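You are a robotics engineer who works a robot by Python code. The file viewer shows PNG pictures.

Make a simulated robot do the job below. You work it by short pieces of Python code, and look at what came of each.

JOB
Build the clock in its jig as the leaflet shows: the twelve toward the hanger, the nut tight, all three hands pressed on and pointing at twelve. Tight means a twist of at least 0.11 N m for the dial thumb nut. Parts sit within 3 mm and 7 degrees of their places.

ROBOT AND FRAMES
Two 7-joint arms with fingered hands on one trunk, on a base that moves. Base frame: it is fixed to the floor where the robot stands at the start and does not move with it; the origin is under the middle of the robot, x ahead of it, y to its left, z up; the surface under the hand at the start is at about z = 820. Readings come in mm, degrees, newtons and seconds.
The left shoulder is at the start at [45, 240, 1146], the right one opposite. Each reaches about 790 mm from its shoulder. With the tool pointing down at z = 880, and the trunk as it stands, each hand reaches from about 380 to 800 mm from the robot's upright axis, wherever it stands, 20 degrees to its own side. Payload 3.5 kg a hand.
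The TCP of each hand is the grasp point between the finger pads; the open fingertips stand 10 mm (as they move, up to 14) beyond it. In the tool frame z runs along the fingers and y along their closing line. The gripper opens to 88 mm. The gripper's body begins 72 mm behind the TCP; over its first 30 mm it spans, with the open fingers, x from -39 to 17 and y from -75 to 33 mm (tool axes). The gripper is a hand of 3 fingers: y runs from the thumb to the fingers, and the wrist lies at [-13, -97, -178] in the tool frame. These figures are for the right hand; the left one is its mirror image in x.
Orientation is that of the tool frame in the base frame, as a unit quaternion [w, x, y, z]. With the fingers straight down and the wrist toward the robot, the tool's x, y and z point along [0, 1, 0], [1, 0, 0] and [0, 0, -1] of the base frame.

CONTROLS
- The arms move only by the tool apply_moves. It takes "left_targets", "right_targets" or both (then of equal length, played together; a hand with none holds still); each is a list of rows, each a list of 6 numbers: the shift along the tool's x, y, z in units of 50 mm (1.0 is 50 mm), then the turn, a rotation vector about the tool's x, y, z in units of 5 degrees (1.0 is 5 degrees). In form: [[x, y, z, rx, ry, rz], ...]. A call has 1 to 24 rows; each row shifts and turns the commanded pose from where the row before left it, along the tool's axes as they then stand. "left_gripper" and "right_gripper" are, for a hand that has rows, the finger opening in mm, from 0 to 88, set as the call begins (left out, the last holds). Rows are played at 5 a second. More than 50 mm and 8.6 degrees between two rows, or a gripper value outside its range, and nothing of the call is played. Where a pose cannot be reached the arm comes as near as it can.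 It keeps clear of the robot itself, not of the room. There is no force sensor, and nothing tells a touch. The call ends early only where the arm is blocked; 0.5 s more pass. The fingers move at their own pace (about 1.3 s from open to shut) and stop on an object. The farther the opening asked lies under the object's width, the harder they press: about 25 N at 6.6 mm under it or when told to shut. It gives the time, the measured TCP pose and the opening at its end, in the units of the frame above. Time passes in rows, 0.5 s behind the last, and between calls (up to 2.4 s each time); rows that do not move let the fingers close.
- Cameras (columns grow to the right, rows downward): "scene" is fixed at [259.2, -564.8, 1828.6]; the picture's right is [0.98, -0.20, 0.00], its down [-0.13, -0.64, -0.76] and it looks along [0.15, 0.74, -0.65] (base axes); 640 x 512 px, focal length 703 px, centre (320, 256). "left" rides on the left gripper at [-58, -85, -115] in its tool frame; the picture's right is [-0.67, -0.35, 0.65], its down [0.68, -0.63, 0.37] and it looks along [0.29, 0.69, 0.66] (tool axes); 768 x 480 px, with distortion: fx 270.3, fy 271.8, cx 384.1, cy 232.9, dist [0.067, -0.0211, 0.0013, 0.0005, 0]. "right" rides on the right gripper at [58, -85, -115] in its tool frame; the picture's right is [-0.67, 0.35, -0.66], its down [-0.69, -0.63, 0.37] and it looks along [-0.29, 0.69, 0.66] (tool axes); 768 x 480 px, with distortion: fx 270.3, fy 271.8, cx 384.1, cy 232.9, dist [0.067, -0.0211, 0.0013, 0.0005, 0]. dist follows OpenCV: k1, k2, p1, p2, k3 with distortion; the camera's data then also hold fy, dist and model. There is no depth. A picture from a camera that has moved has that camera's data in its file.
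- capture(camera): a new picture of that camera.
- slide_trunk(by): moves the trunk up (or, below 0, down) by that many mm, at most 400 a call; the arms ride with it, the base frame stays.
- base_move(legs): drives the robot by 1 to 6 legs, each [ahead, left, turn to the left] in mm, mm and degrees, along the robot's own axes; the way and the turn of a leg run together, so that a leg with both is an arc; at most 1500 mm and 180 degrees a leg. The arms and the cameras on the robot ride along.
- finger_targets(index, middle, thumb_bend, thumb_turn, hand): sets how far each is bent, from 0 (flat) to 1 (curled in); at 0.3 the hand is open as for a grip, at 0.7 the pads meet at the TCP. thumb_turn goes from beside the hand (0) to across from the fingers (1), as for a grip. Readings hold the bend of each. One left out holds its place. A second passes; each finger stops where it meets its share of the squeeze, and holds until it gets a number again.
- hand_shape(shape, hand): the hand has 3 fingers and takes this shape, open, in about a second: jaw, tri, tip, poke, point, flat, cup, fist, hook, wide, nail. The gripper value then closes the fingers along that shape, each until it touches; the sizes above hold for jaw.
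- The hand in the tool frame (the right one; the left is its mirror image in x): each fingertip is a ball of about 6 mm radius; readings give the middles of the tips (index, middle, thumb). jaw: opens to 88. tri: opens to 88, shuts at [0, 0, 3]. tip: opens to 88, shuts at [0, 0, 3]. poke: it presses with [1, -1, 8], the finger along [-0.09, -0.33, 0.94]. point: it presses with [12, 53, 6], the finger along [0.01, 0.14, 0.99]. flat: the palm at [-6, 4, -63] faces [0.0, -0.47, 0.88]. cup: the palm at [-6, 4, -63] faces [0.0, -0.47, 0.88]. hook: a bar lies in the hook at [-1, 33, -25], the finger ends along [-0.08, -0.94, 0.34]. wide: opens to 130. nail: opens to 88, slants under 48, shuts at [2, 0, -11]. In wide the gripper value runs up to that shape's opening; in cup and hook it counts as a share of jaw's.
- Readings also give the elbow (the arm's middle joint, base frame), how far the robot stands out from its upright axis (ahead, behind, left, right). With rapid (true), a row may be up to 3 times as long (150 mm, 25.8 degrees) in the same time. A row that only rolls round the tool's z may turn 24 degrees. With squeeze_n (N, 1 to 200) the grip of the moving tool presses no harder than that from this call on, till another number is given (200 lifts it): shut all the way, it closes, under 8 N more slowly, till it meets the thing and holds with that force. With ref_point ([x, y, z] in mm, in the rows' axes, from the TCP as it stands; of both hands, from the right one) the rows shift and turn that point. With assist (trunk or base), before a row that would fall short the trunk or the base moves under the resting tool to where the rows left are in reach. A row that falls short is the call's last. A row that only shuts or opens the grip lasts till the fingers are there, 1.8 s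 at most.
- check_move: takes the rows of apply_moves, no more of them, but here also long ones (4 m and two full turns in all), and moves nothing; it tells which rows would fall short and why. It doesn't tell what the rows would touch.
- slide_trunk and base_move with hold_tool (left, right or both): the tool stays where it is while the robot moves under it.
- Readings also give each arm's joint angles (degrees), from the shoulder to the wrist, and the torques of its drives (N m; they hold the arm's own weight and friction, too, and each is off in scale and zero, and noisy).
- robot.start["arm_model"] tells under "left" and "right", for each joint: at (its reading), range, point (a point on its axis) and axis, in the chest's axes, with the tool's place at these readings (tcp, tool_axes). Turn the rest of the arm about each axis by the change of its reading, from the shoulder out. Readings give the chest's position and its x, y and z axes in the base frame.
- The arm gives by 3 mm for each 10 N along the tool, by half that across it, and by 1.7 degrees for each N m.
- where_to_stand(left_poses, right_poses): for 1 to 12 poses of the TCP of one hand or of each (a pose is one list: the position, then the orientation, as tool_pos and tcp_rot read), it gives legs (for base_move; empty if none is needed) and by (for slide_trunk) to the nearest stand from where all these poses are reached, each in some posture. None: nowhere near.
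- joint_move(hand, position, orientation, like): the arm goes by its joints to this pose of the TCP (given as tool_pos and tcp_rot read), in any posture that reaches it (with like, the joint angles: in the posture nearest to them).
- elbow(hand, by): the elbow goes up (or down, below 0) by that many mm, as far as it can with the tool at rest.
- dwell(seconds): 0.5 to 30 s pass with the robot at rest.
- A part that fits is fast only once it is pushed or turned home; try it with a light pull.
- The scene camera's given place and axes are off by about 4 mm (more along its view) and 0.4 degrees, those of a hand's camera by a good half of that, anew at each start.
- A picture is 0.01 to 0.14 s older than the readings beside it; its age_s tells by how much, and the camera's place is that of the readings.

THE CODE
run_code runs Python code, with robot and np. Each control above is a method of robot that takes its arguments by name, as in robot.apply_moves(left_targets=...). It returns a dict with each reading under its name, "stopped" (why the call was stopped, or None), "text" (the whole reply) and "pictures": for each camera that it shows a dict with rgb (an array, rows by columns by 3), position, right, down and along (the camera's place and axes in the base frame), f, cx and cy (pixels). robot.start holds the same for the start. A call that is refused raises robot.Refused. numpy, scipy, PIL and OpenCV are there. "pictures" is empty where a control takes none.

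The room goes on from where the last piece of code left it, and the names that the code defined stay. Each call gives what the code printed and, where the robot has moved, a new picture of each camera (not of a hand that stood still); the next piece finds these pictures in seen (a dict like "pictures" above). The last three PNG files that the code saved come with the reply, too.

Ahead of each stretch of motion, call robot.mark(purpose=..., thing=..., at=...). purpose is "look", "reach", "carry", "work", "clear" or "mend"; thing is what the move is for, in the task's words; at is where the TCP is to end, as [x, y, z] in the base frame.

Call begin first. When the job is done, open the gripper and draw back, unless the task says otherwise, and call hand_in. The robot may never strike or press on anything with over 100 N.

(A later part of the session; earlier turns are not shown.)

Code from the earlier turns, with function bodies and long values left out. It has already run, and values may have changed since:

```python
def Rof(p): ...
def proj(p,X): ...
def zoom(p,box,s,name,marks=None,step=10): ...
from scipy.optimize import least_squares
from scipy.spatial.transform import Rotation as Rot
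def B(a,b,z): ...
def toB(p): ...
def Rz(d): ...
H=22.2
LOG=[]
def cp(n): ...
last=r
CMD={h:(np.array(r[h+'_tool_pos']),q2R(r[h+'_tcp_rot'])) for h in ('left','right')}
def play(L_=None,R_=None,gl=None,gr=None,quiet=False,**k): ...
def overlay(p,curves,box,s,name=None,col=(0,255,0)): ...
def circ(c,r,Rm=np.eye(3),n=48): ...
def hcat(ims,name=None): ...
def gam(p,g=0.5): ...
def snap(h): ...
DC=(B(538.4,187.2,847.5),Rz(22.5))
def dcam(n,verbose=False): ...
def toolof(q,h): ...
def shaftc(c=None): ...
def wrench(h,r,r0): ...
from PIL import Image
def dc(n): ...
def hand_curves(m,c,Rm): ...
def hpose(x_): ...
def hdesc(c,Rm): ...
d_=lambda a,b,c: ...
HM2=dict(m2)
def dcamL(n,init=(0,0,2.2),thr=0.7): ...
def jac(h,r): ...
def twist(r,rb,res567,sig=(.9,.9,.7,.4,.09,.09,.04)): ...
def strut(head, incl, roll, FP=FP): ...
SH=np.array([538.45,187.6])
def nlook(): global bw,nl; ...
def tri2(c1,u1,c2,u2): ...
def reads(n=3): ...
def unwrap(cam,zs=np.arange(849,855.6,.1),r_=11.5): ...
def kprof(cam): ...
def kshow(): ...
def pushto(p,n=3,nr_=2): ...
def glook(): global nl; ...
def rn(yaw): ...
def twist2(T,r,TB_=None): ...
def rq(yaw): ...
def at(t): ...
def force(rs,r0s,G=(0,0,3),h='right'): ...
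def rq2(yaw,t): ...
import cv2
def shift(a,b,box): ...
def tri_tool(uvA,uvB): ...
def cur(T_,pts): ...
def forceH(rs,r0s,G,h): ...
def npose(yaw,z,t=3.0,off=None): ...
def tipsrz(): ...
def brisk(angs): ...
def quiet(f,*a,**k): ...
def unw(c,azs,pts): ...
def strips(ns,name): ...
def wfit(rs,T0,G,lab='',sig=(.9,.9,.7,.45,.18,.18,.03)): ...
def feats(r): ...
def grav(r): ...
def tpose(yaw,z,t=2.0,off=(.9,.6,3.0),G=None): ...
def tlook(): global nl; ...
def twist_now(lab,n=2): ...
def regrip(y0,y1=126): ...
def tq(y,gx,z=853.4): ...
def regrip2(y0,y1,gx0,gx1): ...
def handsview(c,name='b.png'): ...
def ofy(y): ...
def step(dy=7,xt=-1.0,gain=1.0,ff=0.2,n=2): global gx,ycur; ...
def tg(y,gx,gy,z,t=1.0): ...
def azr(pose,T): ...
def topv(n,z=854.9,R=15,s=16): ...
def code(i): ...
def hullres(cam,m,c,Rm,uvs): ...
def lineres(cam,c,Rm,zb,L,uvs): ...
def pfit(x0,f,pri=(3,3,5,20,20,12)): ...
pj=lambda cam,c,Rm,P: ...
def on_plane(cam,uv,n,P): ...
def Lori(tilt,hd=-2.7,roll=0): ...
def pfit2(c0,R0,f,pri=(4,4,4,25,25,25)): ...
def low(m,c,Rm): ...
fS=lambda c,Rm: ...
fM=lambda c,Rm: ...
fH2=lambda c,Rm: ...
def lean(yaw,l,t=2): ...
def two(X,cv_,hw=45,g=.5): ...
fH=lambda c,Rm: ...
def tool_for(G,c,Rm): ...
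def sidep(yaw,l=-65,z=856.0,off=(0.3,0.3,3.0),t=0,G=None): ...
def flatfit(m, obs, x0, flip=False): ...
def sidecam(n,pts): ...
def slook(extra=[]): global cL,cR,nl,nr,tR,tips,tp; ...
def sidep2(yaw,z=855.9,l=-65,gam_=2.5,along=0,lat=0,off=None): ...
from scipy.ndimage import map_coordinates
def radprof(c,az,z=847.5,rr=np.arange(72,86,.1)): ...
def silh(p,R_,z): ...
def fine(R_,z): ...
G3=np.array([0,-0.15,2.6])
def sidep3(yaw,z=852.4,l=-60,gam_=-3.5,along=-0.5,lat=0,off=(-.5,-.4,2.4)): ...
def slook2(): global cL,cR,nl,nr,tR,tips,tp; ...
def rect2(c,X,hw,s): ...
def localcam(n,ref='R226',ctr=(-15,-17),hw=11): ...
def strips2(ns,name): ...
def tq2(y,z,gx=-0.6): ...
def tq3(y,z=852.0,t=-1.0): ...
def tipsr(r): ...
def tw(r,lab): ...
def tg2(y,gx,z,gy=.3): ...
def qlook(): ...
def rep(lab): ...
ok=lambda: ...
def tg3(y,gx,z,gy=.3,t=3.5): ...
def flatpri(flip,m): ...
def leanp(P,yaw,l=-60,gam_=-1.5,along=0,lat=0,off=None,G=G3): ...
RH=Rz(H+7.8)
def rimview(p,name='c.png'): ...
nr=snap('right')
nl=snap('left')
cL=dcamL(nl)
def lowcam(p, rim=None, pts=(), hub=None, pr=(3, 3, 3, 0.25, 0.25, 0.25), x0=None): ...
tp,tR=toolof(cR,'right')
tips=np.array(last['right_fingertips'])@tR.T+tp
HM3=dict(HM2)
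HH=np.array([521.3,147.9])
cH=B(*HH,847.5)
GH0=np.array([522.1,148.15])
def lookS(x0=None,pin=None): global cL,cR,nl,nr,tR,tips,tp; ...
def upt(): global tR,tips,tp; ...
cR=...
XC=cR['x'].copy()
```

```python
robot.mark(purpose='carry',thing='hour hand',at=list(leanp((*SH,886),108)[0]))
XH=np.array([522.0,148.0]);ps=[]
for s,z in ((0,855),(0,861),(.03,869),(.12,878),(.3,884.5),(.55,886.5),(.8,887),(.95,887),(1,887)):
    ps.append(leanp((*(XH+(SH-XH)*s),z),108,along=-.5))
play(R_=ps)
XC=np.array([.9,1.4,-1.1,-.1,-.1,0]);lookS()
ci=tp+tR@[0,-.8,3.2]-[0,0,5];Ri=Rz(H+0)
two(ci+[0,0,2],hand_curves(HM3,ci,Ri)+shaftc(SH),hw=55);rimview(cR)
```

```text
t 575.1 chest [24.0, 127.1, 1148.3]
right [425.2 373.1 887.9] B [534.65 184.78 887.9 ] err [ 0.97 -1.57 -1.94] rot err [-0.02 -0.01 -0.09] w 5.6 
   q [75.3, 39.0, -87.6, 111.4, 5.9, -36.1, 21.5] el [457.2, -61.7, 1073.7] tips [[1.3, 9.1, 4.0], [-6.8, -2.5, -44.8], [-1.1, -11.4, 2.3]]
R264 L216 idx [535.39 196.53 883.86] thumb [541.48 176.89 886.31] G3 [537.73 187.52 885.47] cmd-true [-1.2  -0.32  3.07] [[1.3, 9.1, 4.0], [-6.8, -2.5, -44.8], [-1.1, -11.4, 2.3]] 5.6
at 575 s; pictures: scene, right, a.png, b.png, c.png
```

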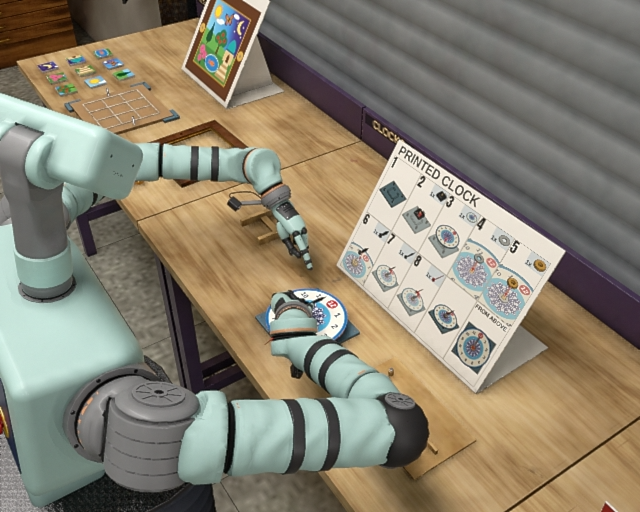

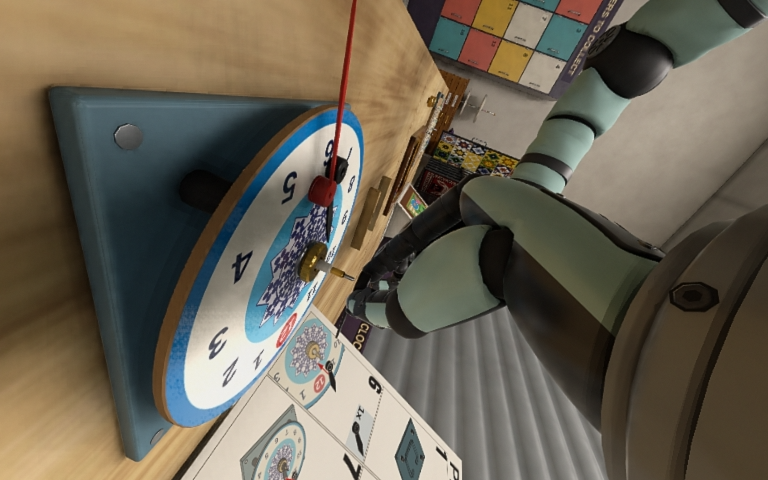

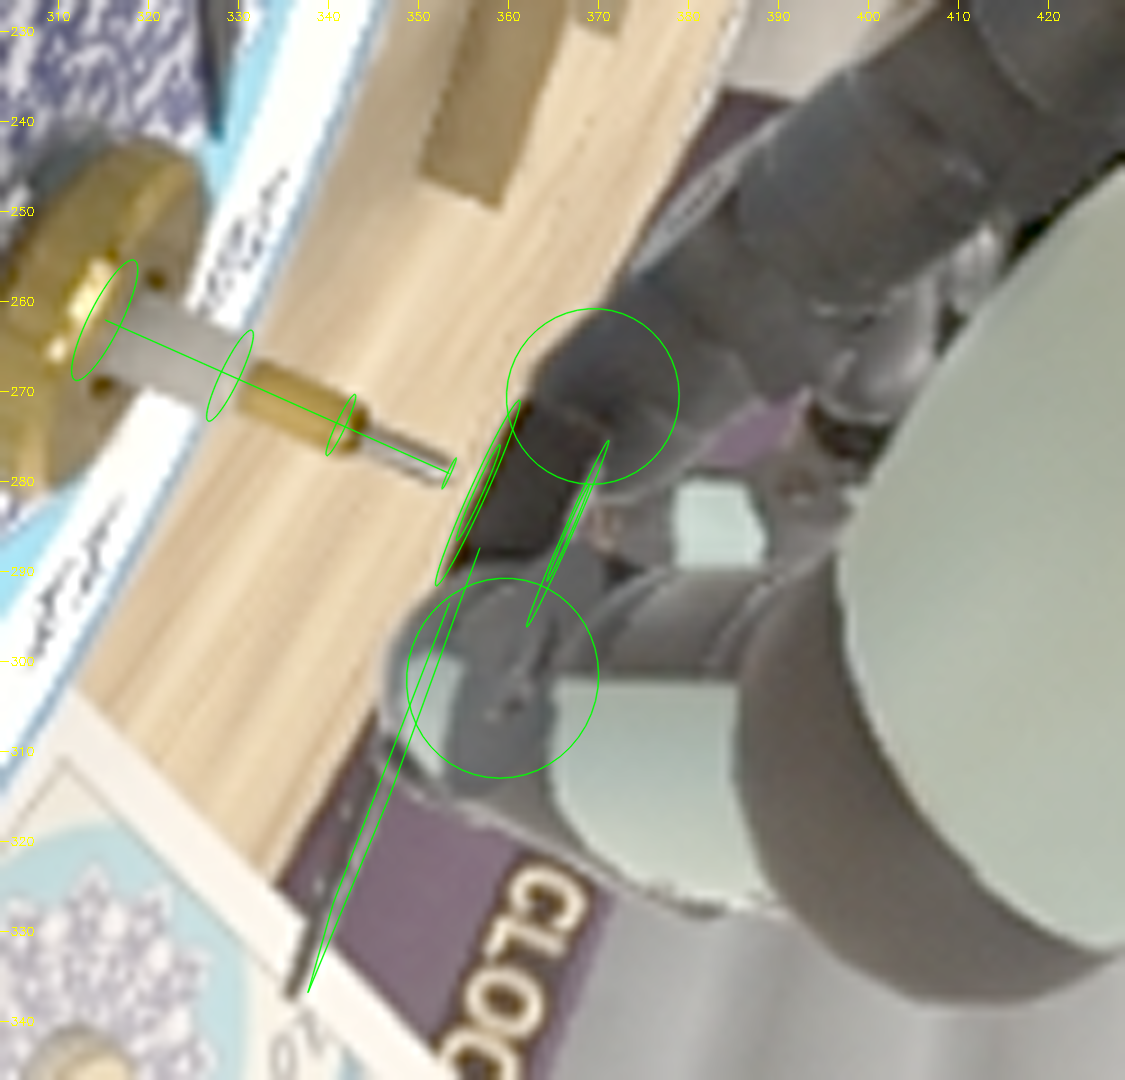

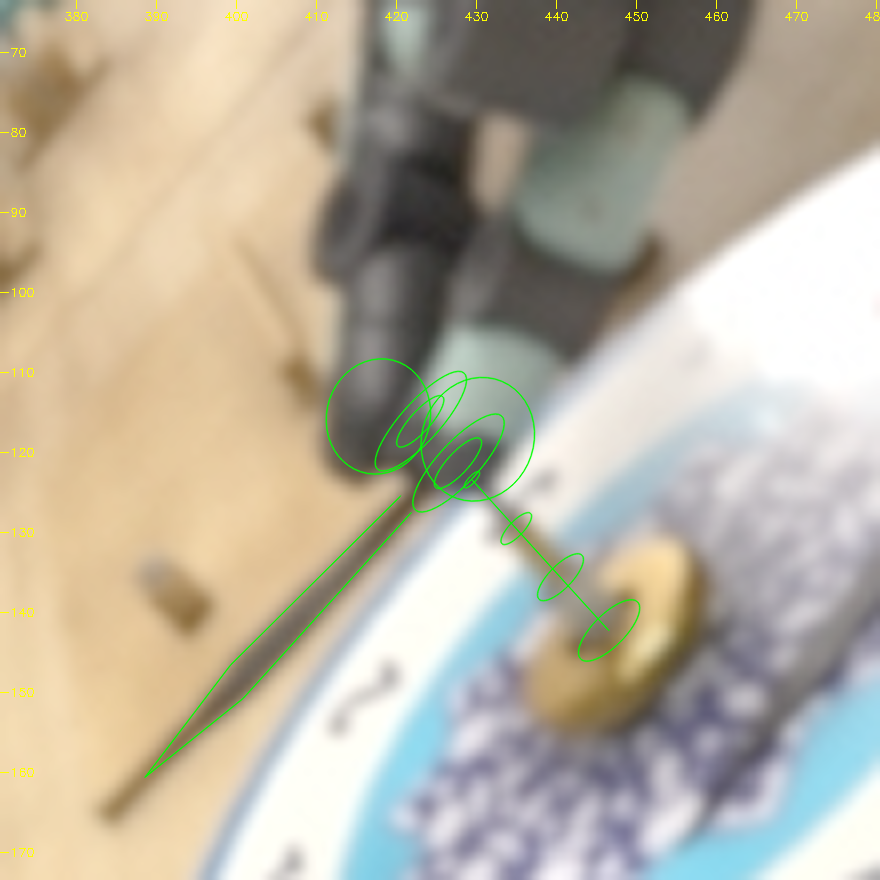

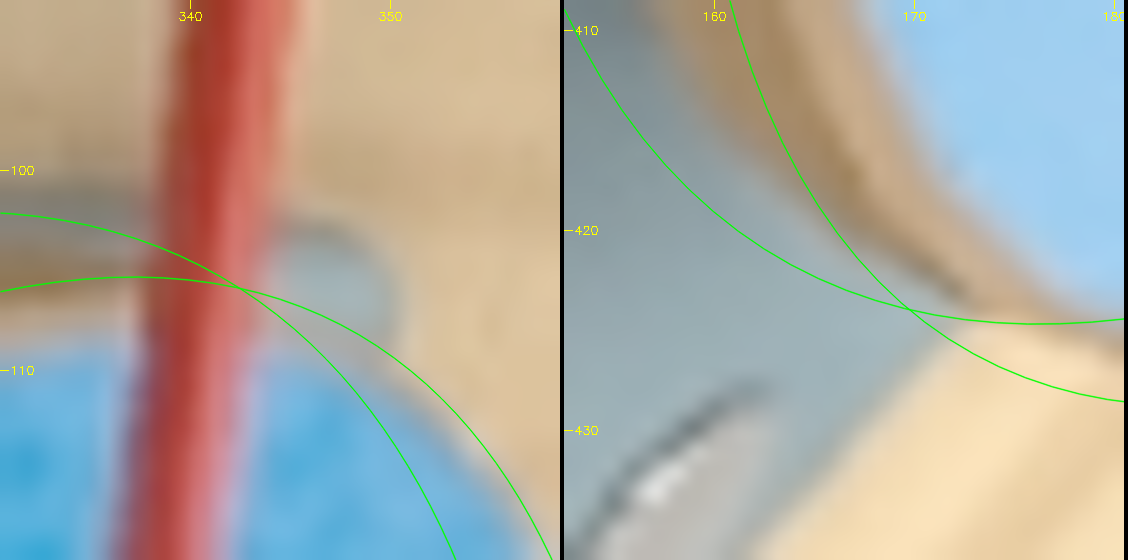

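```python
c=quiet(dcam,'R259');im=c['rgb'].astype(float);BR=im[...,2]-im[...,0]
def ringr(r0,sg,azl):
    o=[]
    for az in azl:
        rr=np.arange(r0-4,r0+4,.05);uv=proj(c,np.array([DC[0]+d_(r*np.cos(np.radians(az)),r*np.sin(np.radians(az)),0) for r in rr]))
        if uv[:,1].max()>478:continue
        v=map_coordinates(BR,[uv[:,1],uv[:,0]],order=1);g_=sg*np.gradient(cv2.GaussianBlur(v[None],(0,0),6)[0]);o.append(round(rr[g_.argmax()],2))
    return o
A_=list(range(100,330,15))
for r0,sg in ((79,-1),(72,1),(46,-1)):print(r0,ringr(r0,sg,A_))
```

```text
79 [np.float64(79.85), np.float64(79.65), np.float64(79.4), np.float64(79.2), np.float64(79.45), np.float64(79.55), np.float64(79.5), np.float64(79.35), np.float64(79.45), np.float64(79.35), np.float64(79.25), np.float64(78.8), np.float64(79.15)]
72 [np.float64(73.95), np.float64(73.9), np.float64(74.0), np.float64(73.85), np.float64(73.85), np.float64(73.75), np.float64(73.7), np.float64(73.75), np.float64(73.7), np.float64(73.65), np.float64(73.55), np.float64(73.45), np.float64(73.35), np.float64(73.3), np.float64(73.25), np.float64(73.45)]
46 [np.float64(47.15), np.float64(46.95), np.float64(46.95), np.float64(47.05), np.float64(47.0), np.float64(42.5), np.float64(42.0), np.float64(46.9), np.float64(46.9), np.float64(46.8), np.float64(42.9), np.float64(46.6), np.float64(46.5), np.float64(46.45), np.float64(46.35), np.float64(46.4)]
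at 575 s; pictures: none, as the robot has not moved
```

```python
CC=B(538.3,187.5,847.5)
def ringcam(p,x0=None,pr=(3,3,3,.3,.3,.3),show=None,srs=(5,3,2),pts=()):
    im=p['rgb'].astype(float);V=(im[...,2]-im[...,0])/(im.mean(2)+20)
    def mk(x):
        q=dict(p);q['position']=p['position']+d_(*x[:3]);q['right'],q['down'],q['along']=Rof(p)@Rot.from_rotvec(np.radians(x[3:6])).as_matrix().T;return q
    x=np.zeros(6) if x0 is None else np.array(x0,float)
    for sr in srs:
        q=mk(x);ob=[]
        for r0,sg,wd in ((79.3,-1,5.6),(73.65,1,5.6),(46.75,-1,8)):
            for az in np.radians(np.arange(0,360,3)):
                u=d_(np.cos(az),np.sin(az),0);t=d_(-np.sin(az),np.cos(az),0);X=CC+r0*u;uv,ur,ut=proj(q,np.array([X,X+u,X+t]))
                tt=(ut-uv)/np.linalg.norm(ut-uv);n=np.array([tt[1],-tt[0]]);sc=n@(ur-uv)
                if sc<0:n=-n;sc=-sc
                if sc*wd<3 or not(6<uv[0]<760 and 6<uv[1]<473):continue
                ss=np.arange(-sr-2,sr+2.01,.25);v=np.mean([map_coordinates(V,(uv[::-1,None]+n[::-1,None]*ss+tt[::-1,None]*k),order=1) for k in (-1,0,1)],0)
                g_=sg*(v[8:]-v[:-8]);i=g_.argmax()
                if g_[i]<.16 or i in(0,len(g_)-1):continue
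                d=.5*(g_[i-1]-g_[i+1])/(g_[i-1]-2*g_[i]+g_[i+1]+1e-9);ob.append((X,uv+n*(ss[i+4]+d*.25),n))
        Xs,U,N=[np.array([o[k] for o in ob]) for k in range(3)]
        def res(x):
            q=mk(x);return np.concatenate([x/np.array(pr),((proj(q,Xs)-U)*N).sum(1)/.6]+[(proj(q,X)[0]-uv)/.3 for X,uv in pts])
        s=least_squares(res,x,loss='soft_l1',jac='3-point');x=s.x
    q=mk(x);q['x']=x;print('ringcam',x.round(2),'n',len(ob),'mad %.2f'%(np.median(abs(s.fun[6:]))*.6*1.48),'sd',np.sqrt(np.diag(np.linalg.inv(s.jac.T@s.jac)))[:3].round(2))
    if show:Image.fromarray(zoom(gam(p,.7),(140,90,400,440),3,None,marks=U)).save(show)
    return q
cR=ringcam(cp(nr),show='c.png');upt()
two(ci+[0,0,2],hand_curves(HM3,ci,Ri)+shaftc(SH),hw=55)
uv=(362,283);Image.fromarray(overlay(gam(cR,.4),shaftc(SH),(325,255,385,345),12)).save('a.png')
Image.fromarray(zoom(gam(cL,.6),(378,105,448,172),14,None)).save('b.png')
```

```text
ringcam [ 0.6   1.06 -1.64  0.02 -0.04  0.  ] n 222 mad 0.38 sd [0.6  0.49 0.11]
R264 L216 idx [535.08 196.22 883.6 ] thumb [541.17 176.57 886.01] G3 [537.42 187.21 885.19] cmd-true [-0.89 -0.01  3.35] [[1.3, 9.1, 4.0], [-6.8, -2.5, -44.8], [-1.1, -11.4, 2.3]] 5.6
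at 575 s; pictures: c.png, a.png, b.png
```

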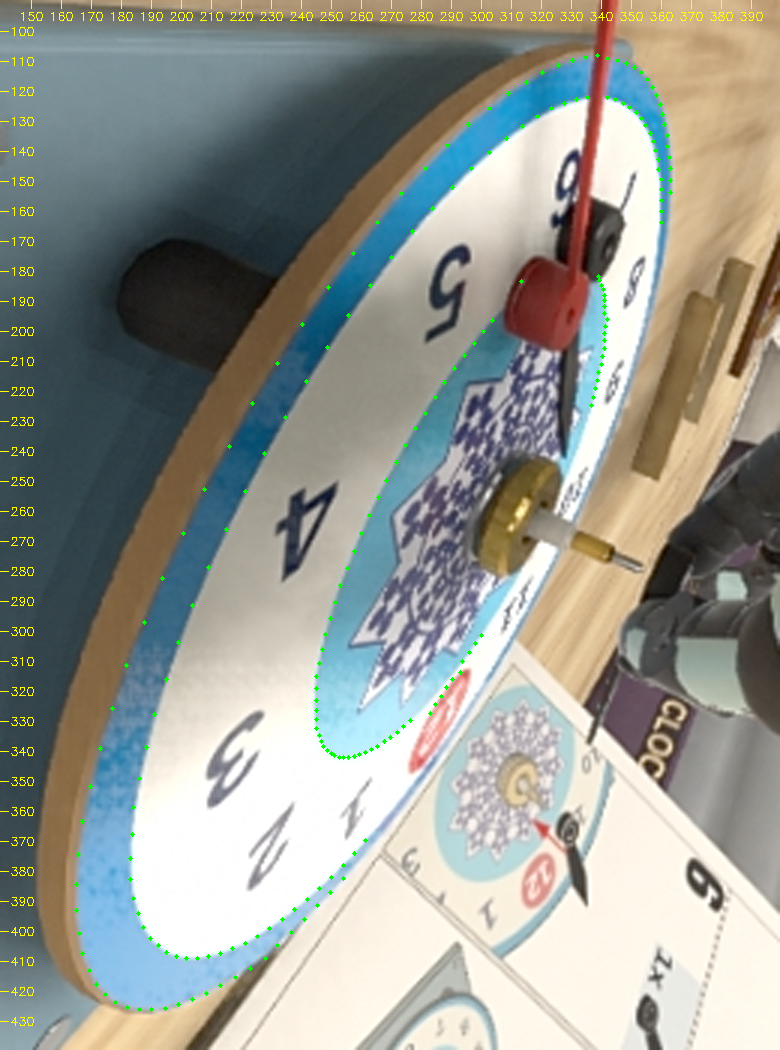

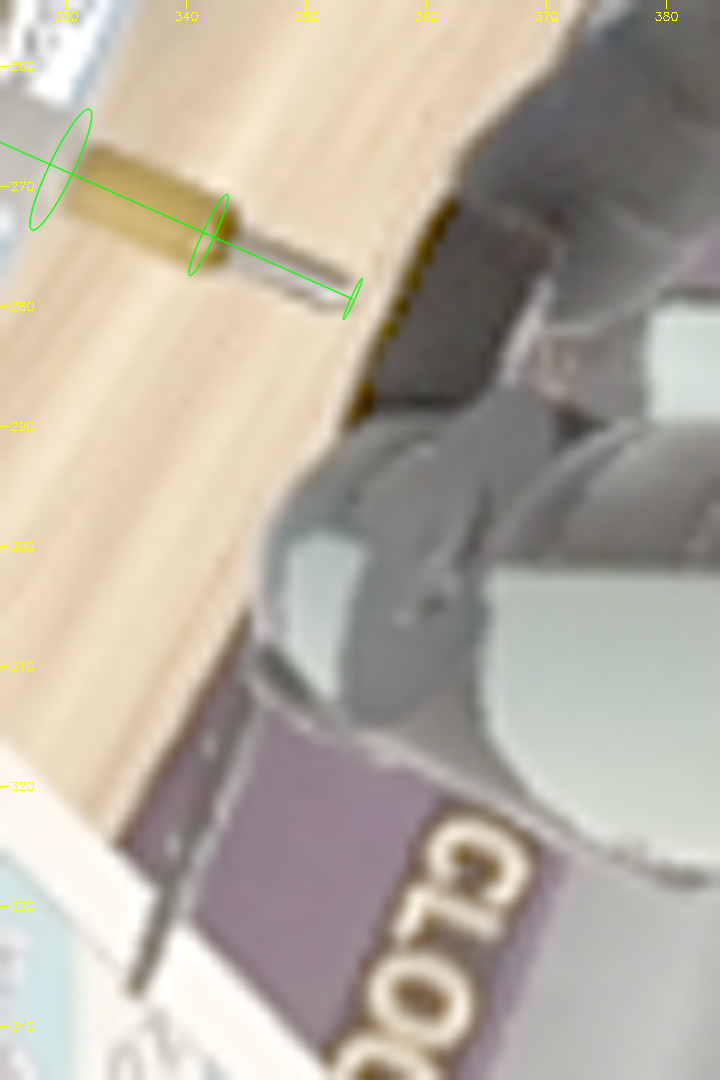

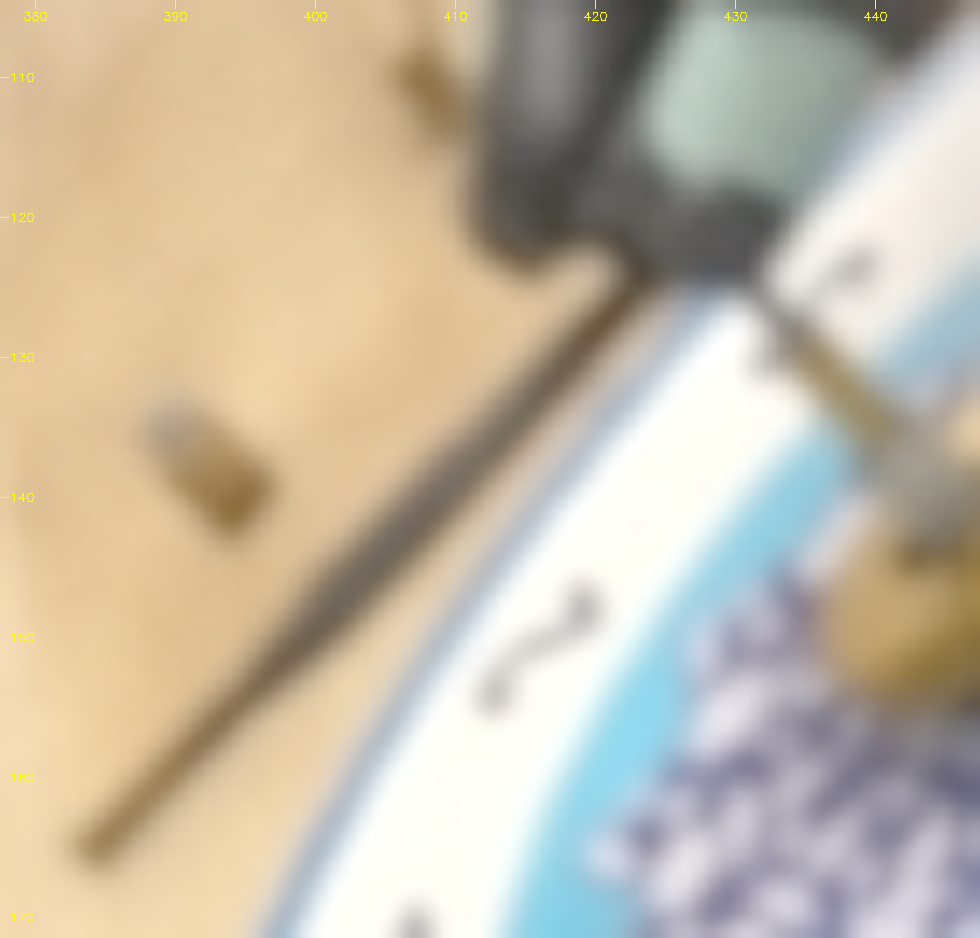

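```python
mid=tp+tR@np.array([.3,-.9,3.3])
def f(c,Rm):
    return np.r_[hullres(cR,HM3,c,Rm,[(360.3,274),(357.3,281),(354.2,288),(364,271.9),(368.5,274),(369.3,277.5),(366.3,285)])/.4,(pj(cR,c,Rm,[45,0,1.0])-[335.7,337.3])/.6,
      lineres(cL,c,Rm,1.2,45,np.array([(405,143.3),(415,133.3),(400,148.8)]))/.8,toB(c+Rm[:,2]*4.5-mid)/[1,.7,1.5]]
c1,R1=pfit2(ci,Ri,f)
print('tips in hub frame',((tips-c1)@R1).round(1))
two(c1+[0,0,2],hand_curves(HM3,c1,R1)+shaftc(SH),hw=55)
GHt=(tR.T@(c1-tp),tR.T@R1)
```

```text
foot [537.89 186.51 879.96] heading -1.8 blade rise -1.2 axis [0.02 0.09 1.  ] 
  sd [0.3 0.8 0.3 3.7 1.8 0.8] res [-1.4 -1.  -0.4  0.4 -0.3 -2.4 -2.8  0.1  0.1  0.3 -0.3  0.2 -0.1  0.4 -0.1]
tips in hub frame [[ -3.2   9.3   4.4]
 [-35.6 -17.9  32.6]
 [  3.5 -10.3   5.2]]
at 575 s; pictures: a.png, b.png
```

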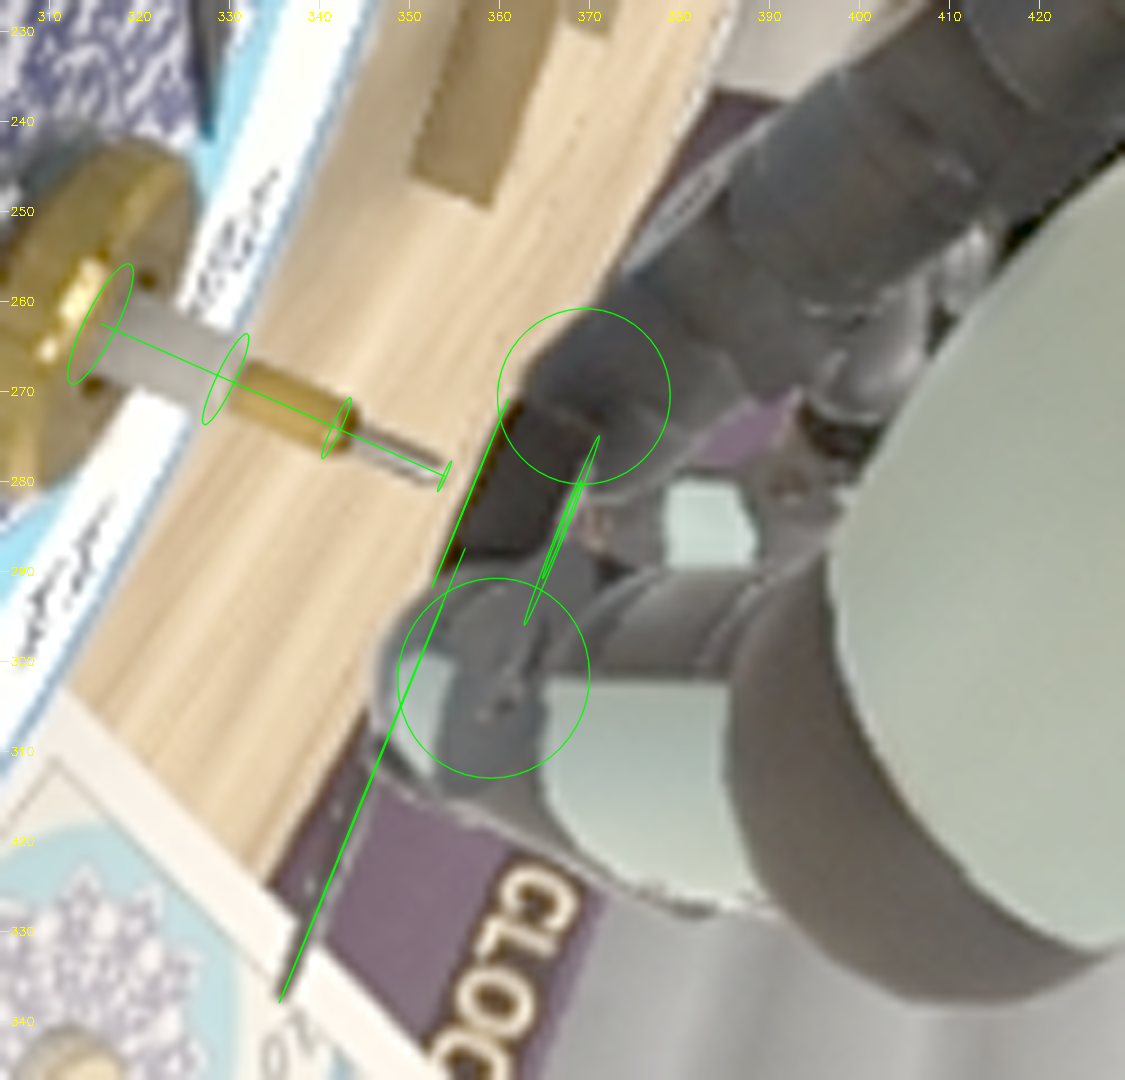

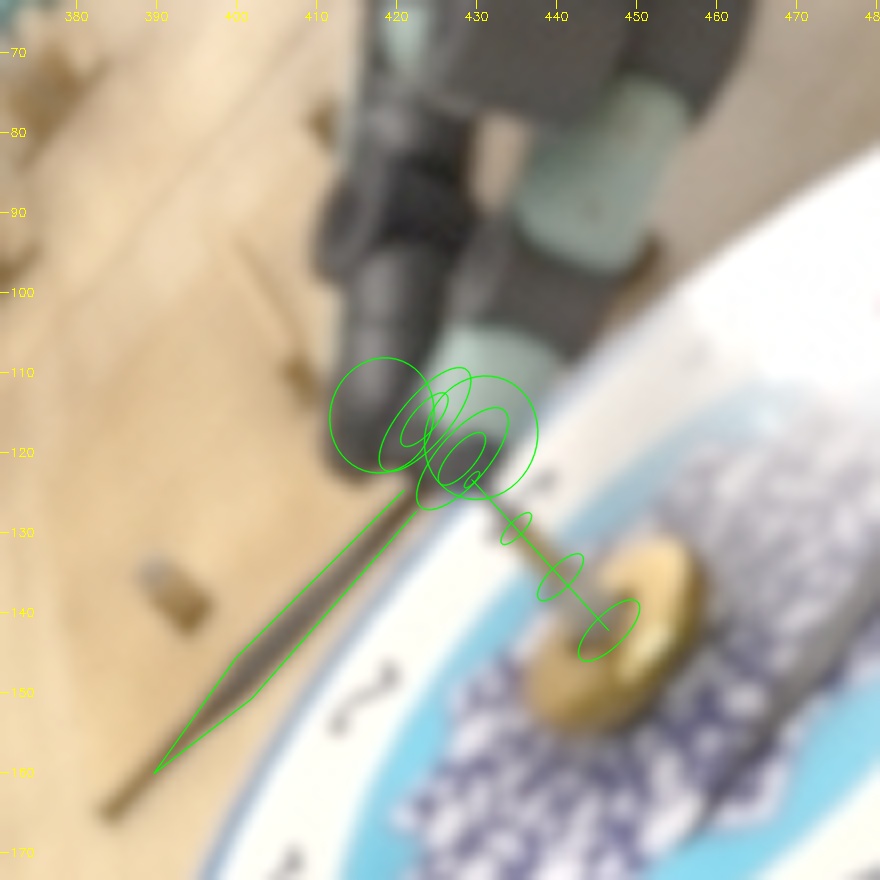

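```python
def mover(G,c,Rm):
    # returns a function giving the tool command that brings the held part (now at c,Rm) to a wanted pose
    pc,Rc=CMD['right'];off=pc+Rc@G[0]-c;Ro=Rc@G[1]@Rm.T
    return lambda P,Rw:tool_for(G,B(*P)+off,Ro@Rw)
def slerp(Ra,Rb,s): return Rot.from_rotvec(Rot.from_matrix(Rb@Ra.T).as_rotvec()*s).as_matrix()@Ra
mv=mover(GHt,c1,R1);Rg=hpose([0,0,0,.5,0,-1.8])[1]
print(hdesc(c1,Rg))
robot.mark(purpose='carry',thing='hour hand',at=list(mv((538.4,187.4,864.3),Rg)[0]))
play(R_=[mv((538.3,187.2,879.3),slerp(R1,Rg,.5)),mv((538.4,187.4,877),Rg)]+[mv((538.4,187.4,z),Rg) for z in (873.5,870,867,865,864.5)])
lookS();cR=ringcam(cp(nr));upt();ci,Ri=tp+tR@GHt[0],tR@GHt[1];print(hdesc(ci,Ri))
two(ci+Ri[:,0]*8,hand_curves(HM3,ci,Ri)+shaftc(SH),hw=50)
Image.fromarray(hcat([zoom(gam(cR,.4),(325,255,395,345),10,None),zoom(gam(cL,.6),(390,110,460,180),12,None)])).save('c.png')
```

```text
foot [537.89 186.51 879.96] heading 0.5 blade rise 0.0 axis [-0.    0.03  1.  ]
t 576.6 chest [24.0, 127.0, 1148.3]
right [424.3 374.1 872.9] B [534.2  186.05 872.9 ] err [-0.12 -1.11 -1.41] rot err [ 0.05  0.03 -0.03] w 5.6 
   q [68.9, 38.7, -84.5, 108.6, -3.7, -28.9, 20.3] el [446.0, -73.7, 1041.5] tips [[1.3, 9.1, 4.0], [-6.8, -2.5, -44.8], [-0.2, -12.2, 2.9]]
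R265 L217 idx [535.45 197.93 869.57] thumb [542.67 177.81 869.92] G3 [538.13 188.95 870.72] cmd-true [-1.22 -1.17  2.37] [[1.3, 9.1, 4.0], [-6.8, -2.5, -44.8], [-0.2, -12.2, 2.9]] 5.6
ringcam [ 0.54  0.67 -0.7  -0.27 -0.07 -0.  ] n 169 mad 0.33 sd [0.62 0.47 0.11]
R265 L217 idx [535.1 197.2 869.5] thumb [542.31 177.08 869.88] G3 [537.77 188.22 870.67] cmd-true [-0.87 -0.44  2.43] [[1.3, 9.1, 4.0], [-6.8, -2.5, -44.8], [-0.2, -12.2, 2.9]] 5.6
foot [538.37 187.82 865.42] heading 0.6 blade rise -0.0 axis [0.   0.03 1.  ]
at 577 s; pictures: scene, right, a.png, b.png, c.png
```

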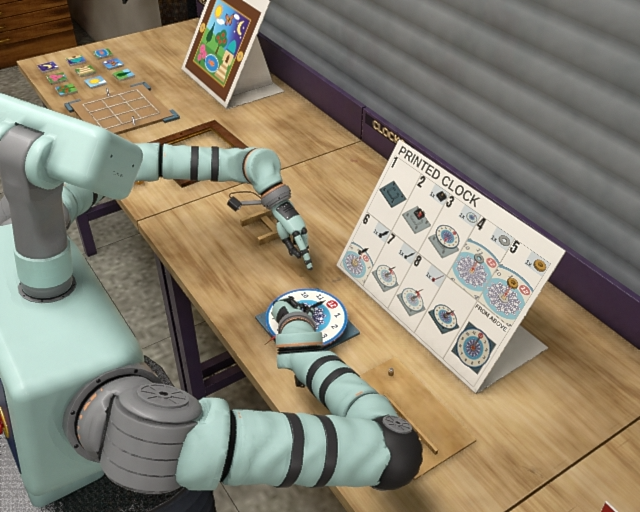

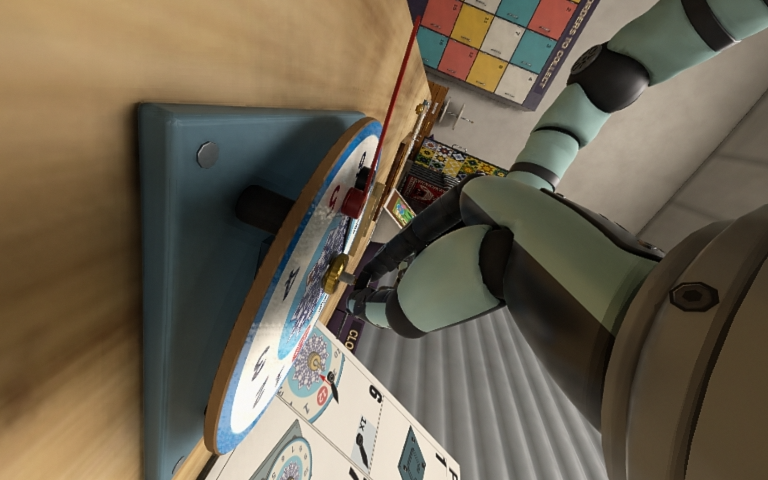

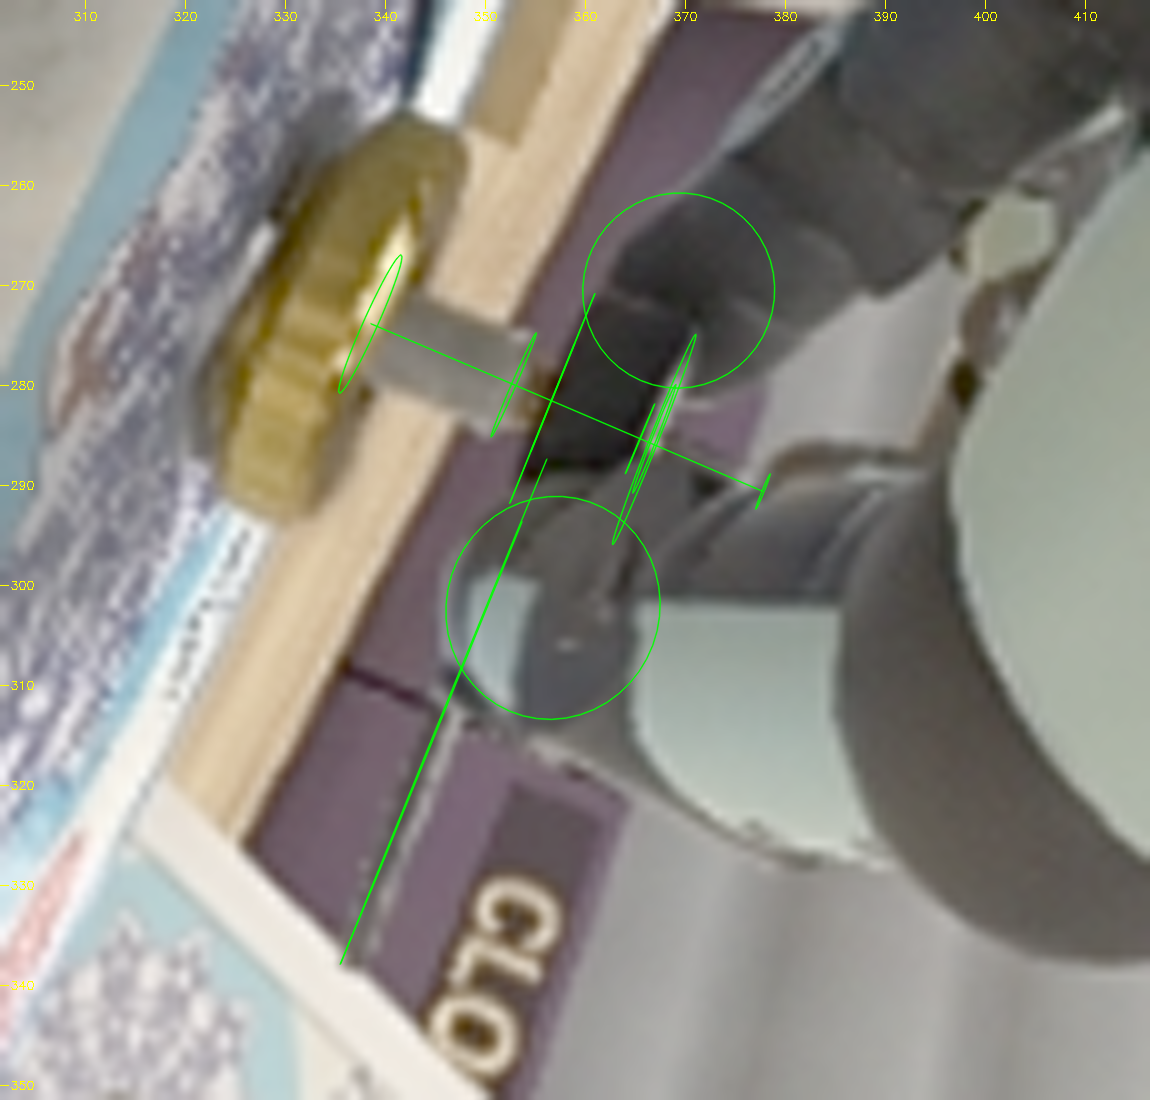

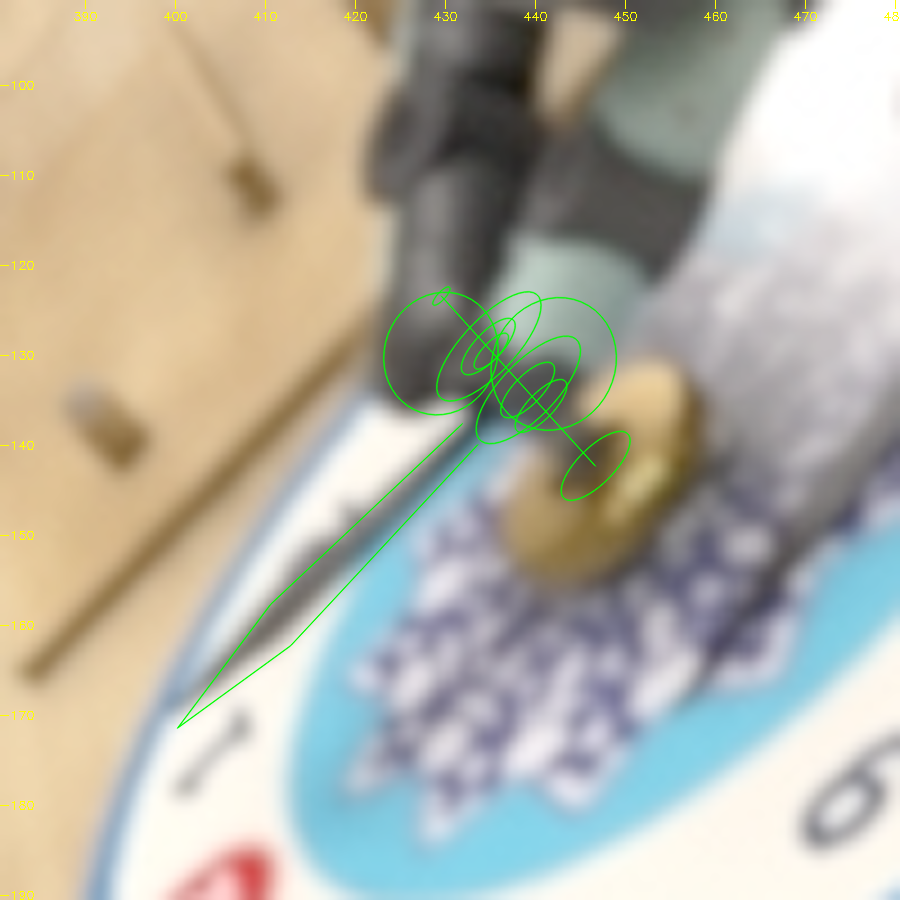

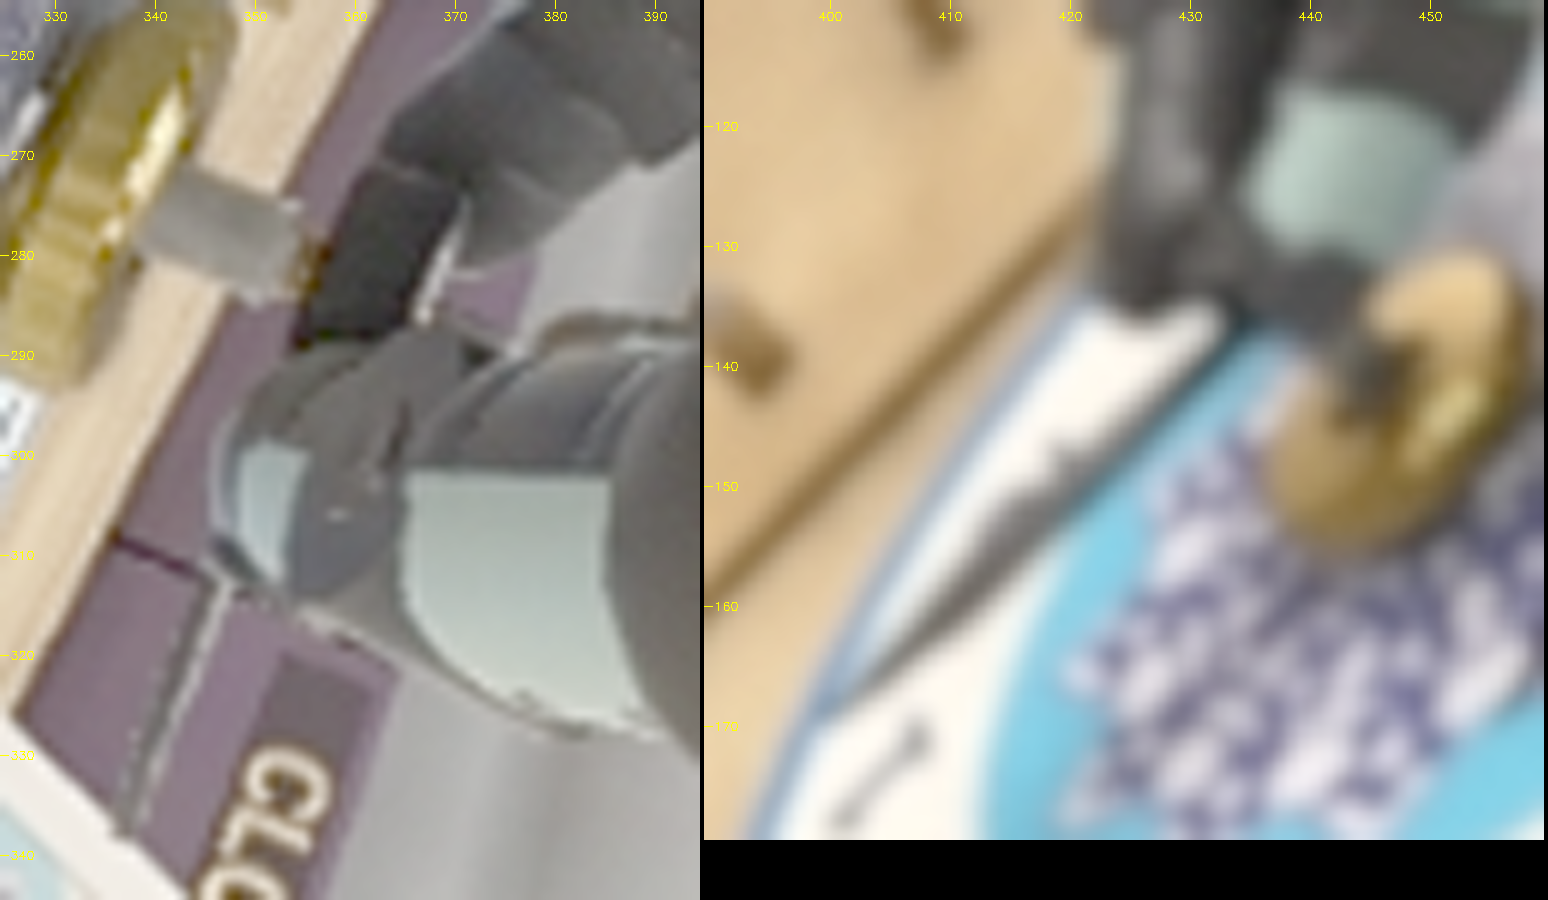

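```python
HM3['h']=5.4
mid=tp+tR@np.array([.4,-1.2,3.4])
def f(c,Rm):
    return np.r_[hullres(cR,HM3,c,Rm,[(359.7,274),(356.9,281),(354,288),(363.5,272.1),(368,274.1),(369.3,277.5),(366.2,285)])/.4,(pj(cR,c,Rm,[45,0,1.0])-[336.5,338])/.6,(pj(cL,c,Rm,[44.5,0,1.0])-[400,169.3])/[1.,1.],
      lineres(cL,c,Rm,1.2,45,np.array([(412,158),(421.5,149),(430,140.3)]))/.6,toB(c+Rm[:,2]*4.5-mid)/[1,.7,1.5],(toB(c+Rm[:,2]*2.7)[:2]-SH)/.8]
c1,R1=pfit2(ci,Ri,f)
print('tips in hub frame',((tips-c1)@R1).round(1))
two(c1+R1[:,0]*8,hand_curves(HM3,c1,R1),hw=50)
GHt=(tR.T@(c1-tp),tR.T@R1)
```

```text
foot [538.31 187.47 865.56] heading 0.6 blade rise 0.7 axis [-0.01  0.01  1.  ] 
  sd [0.2 0.5 0.1 2.1 1.  0.7] res [ 0.3 -0.2 -0.   0.2 -0.2  0.1 -0.1  0.3  0.4  0.5  0.6  0.3 -0.1  0.3 -0.4  0.1  0.1 -0.2 -0.1]
tips in hub frame [[ -3.1   9.7   4. ]
 [-35.1 -16.6  33.4]
 [  3.9 -10.5   4.2]]
at 577 s; pictures: a.png, b.png
```

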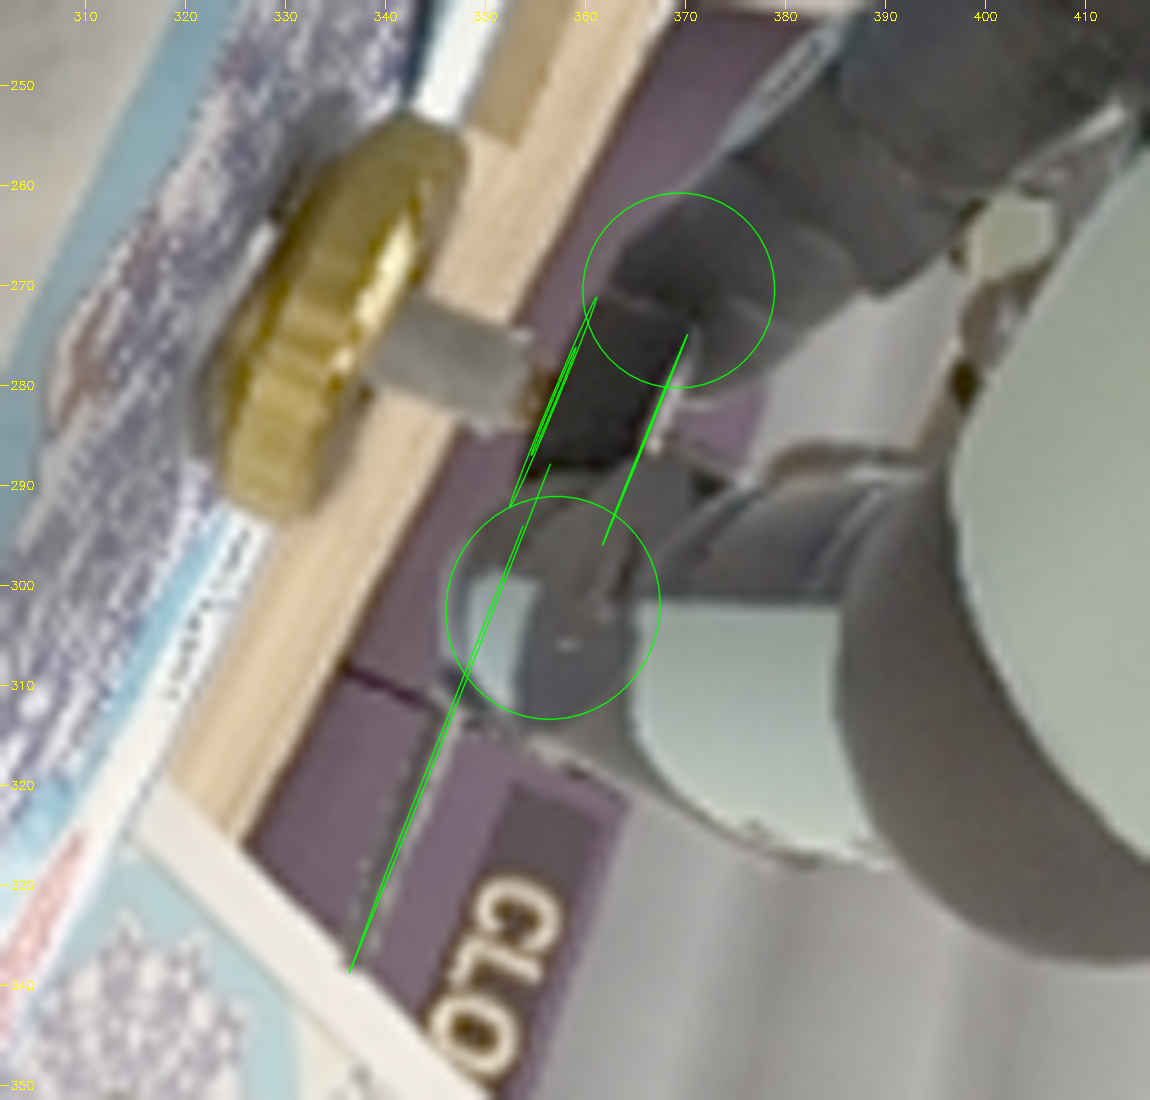

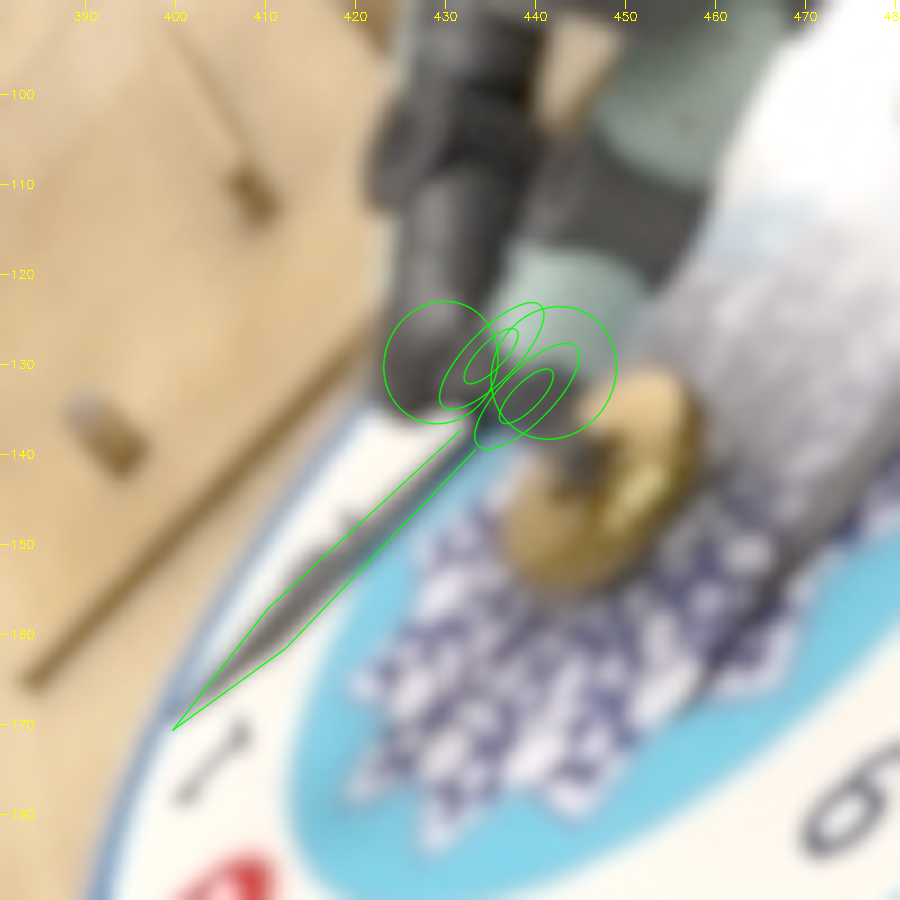

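```python
mv=mover(GHt,c1,R1);Rg=hpose([0,0,0,.6,0,0])[1]
robot.mark(purpose='work',thing='hour hand (press on)',at=list(mv((538.4,187.55,855.5),Rg)[0]))
r0=last
play(R_=[mv((538.4,187.55,z),Rg) for z in (864.3,863,861.7,860.5)],squeeze_n=6)
def lookH(G,m,hw=50):
    global cR,ci,Ri
    lookS();cR=ringcam(cp(nr));upt();ci,Ri=tp+tR@G[0],tR@G[1];print(hdesc(ci,Ri),'F',wrench('right',last,r0).round(1))
    two(ci+Ri[:,0]*8,hand_curves(m,ci,Ri),hw=hw)
    Image.fromarray(hcat([zoom(gam(cR,.4),(325,255,395,355),10,None),zoom(gam(cL,.6),(385,110,465,190),12,None)])).save('c.png')
lookH(GHt,HM3)
```

```text
t 577.7 chest [24.1, 126.9, 1148.2]
right [425.  374.4 867.4] B [534.96 186.06 867.4 ] err [ 0.44 -0.91 -1.88] rot err [ 0.06  0.14 -0.04] w 5.6 
   q [68.1, 38.4, -84.2, 107.6, -4.2, -27.8, 20.3] el [445.5, -72.9, 1040.3] tips [[1.3, 9.1, 4.0], [-6.8, -2.5, -44.8], [-1.1, -11.9, 2.8]]
R266 L218 idx [534.68 197.24 864.5 ] thumb [542.12 177.45 865.46] G3 [537.37 188.25 865.55] cmd-true [-0.31 -0.43  2.49] [[1.3, 9.1, 4.0], [-6.8, -2.5, -44.8], [-1.1, -11.9, 2.8]] 5.6
ringcam [ 1.4   1.75 -0.92 -0.15 -0.06 -0.  ] n 156 mad 0.31 sd [0.62 0.47 0.11]
R266 L218 idx [535.19 197.58 864.51] thumb [542.63 177.79 865.47] G3 [537.88 188.59 865.56] cmd-true [-0.82 -0.77  2.48] [[1.3, 9.1, 4.0], [-6.8, -2.5, -44.8], [-1.1, -11.9, 2.8]] 5.6
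foot [538.34 187.89 860.45] heading 0.6 blade rise -0.1 axis [ 0. -0.  1.] F [-0.4 -1.4  0.4]
at 578 s; pictures: scene, right, a.png, b.png, c.png
```

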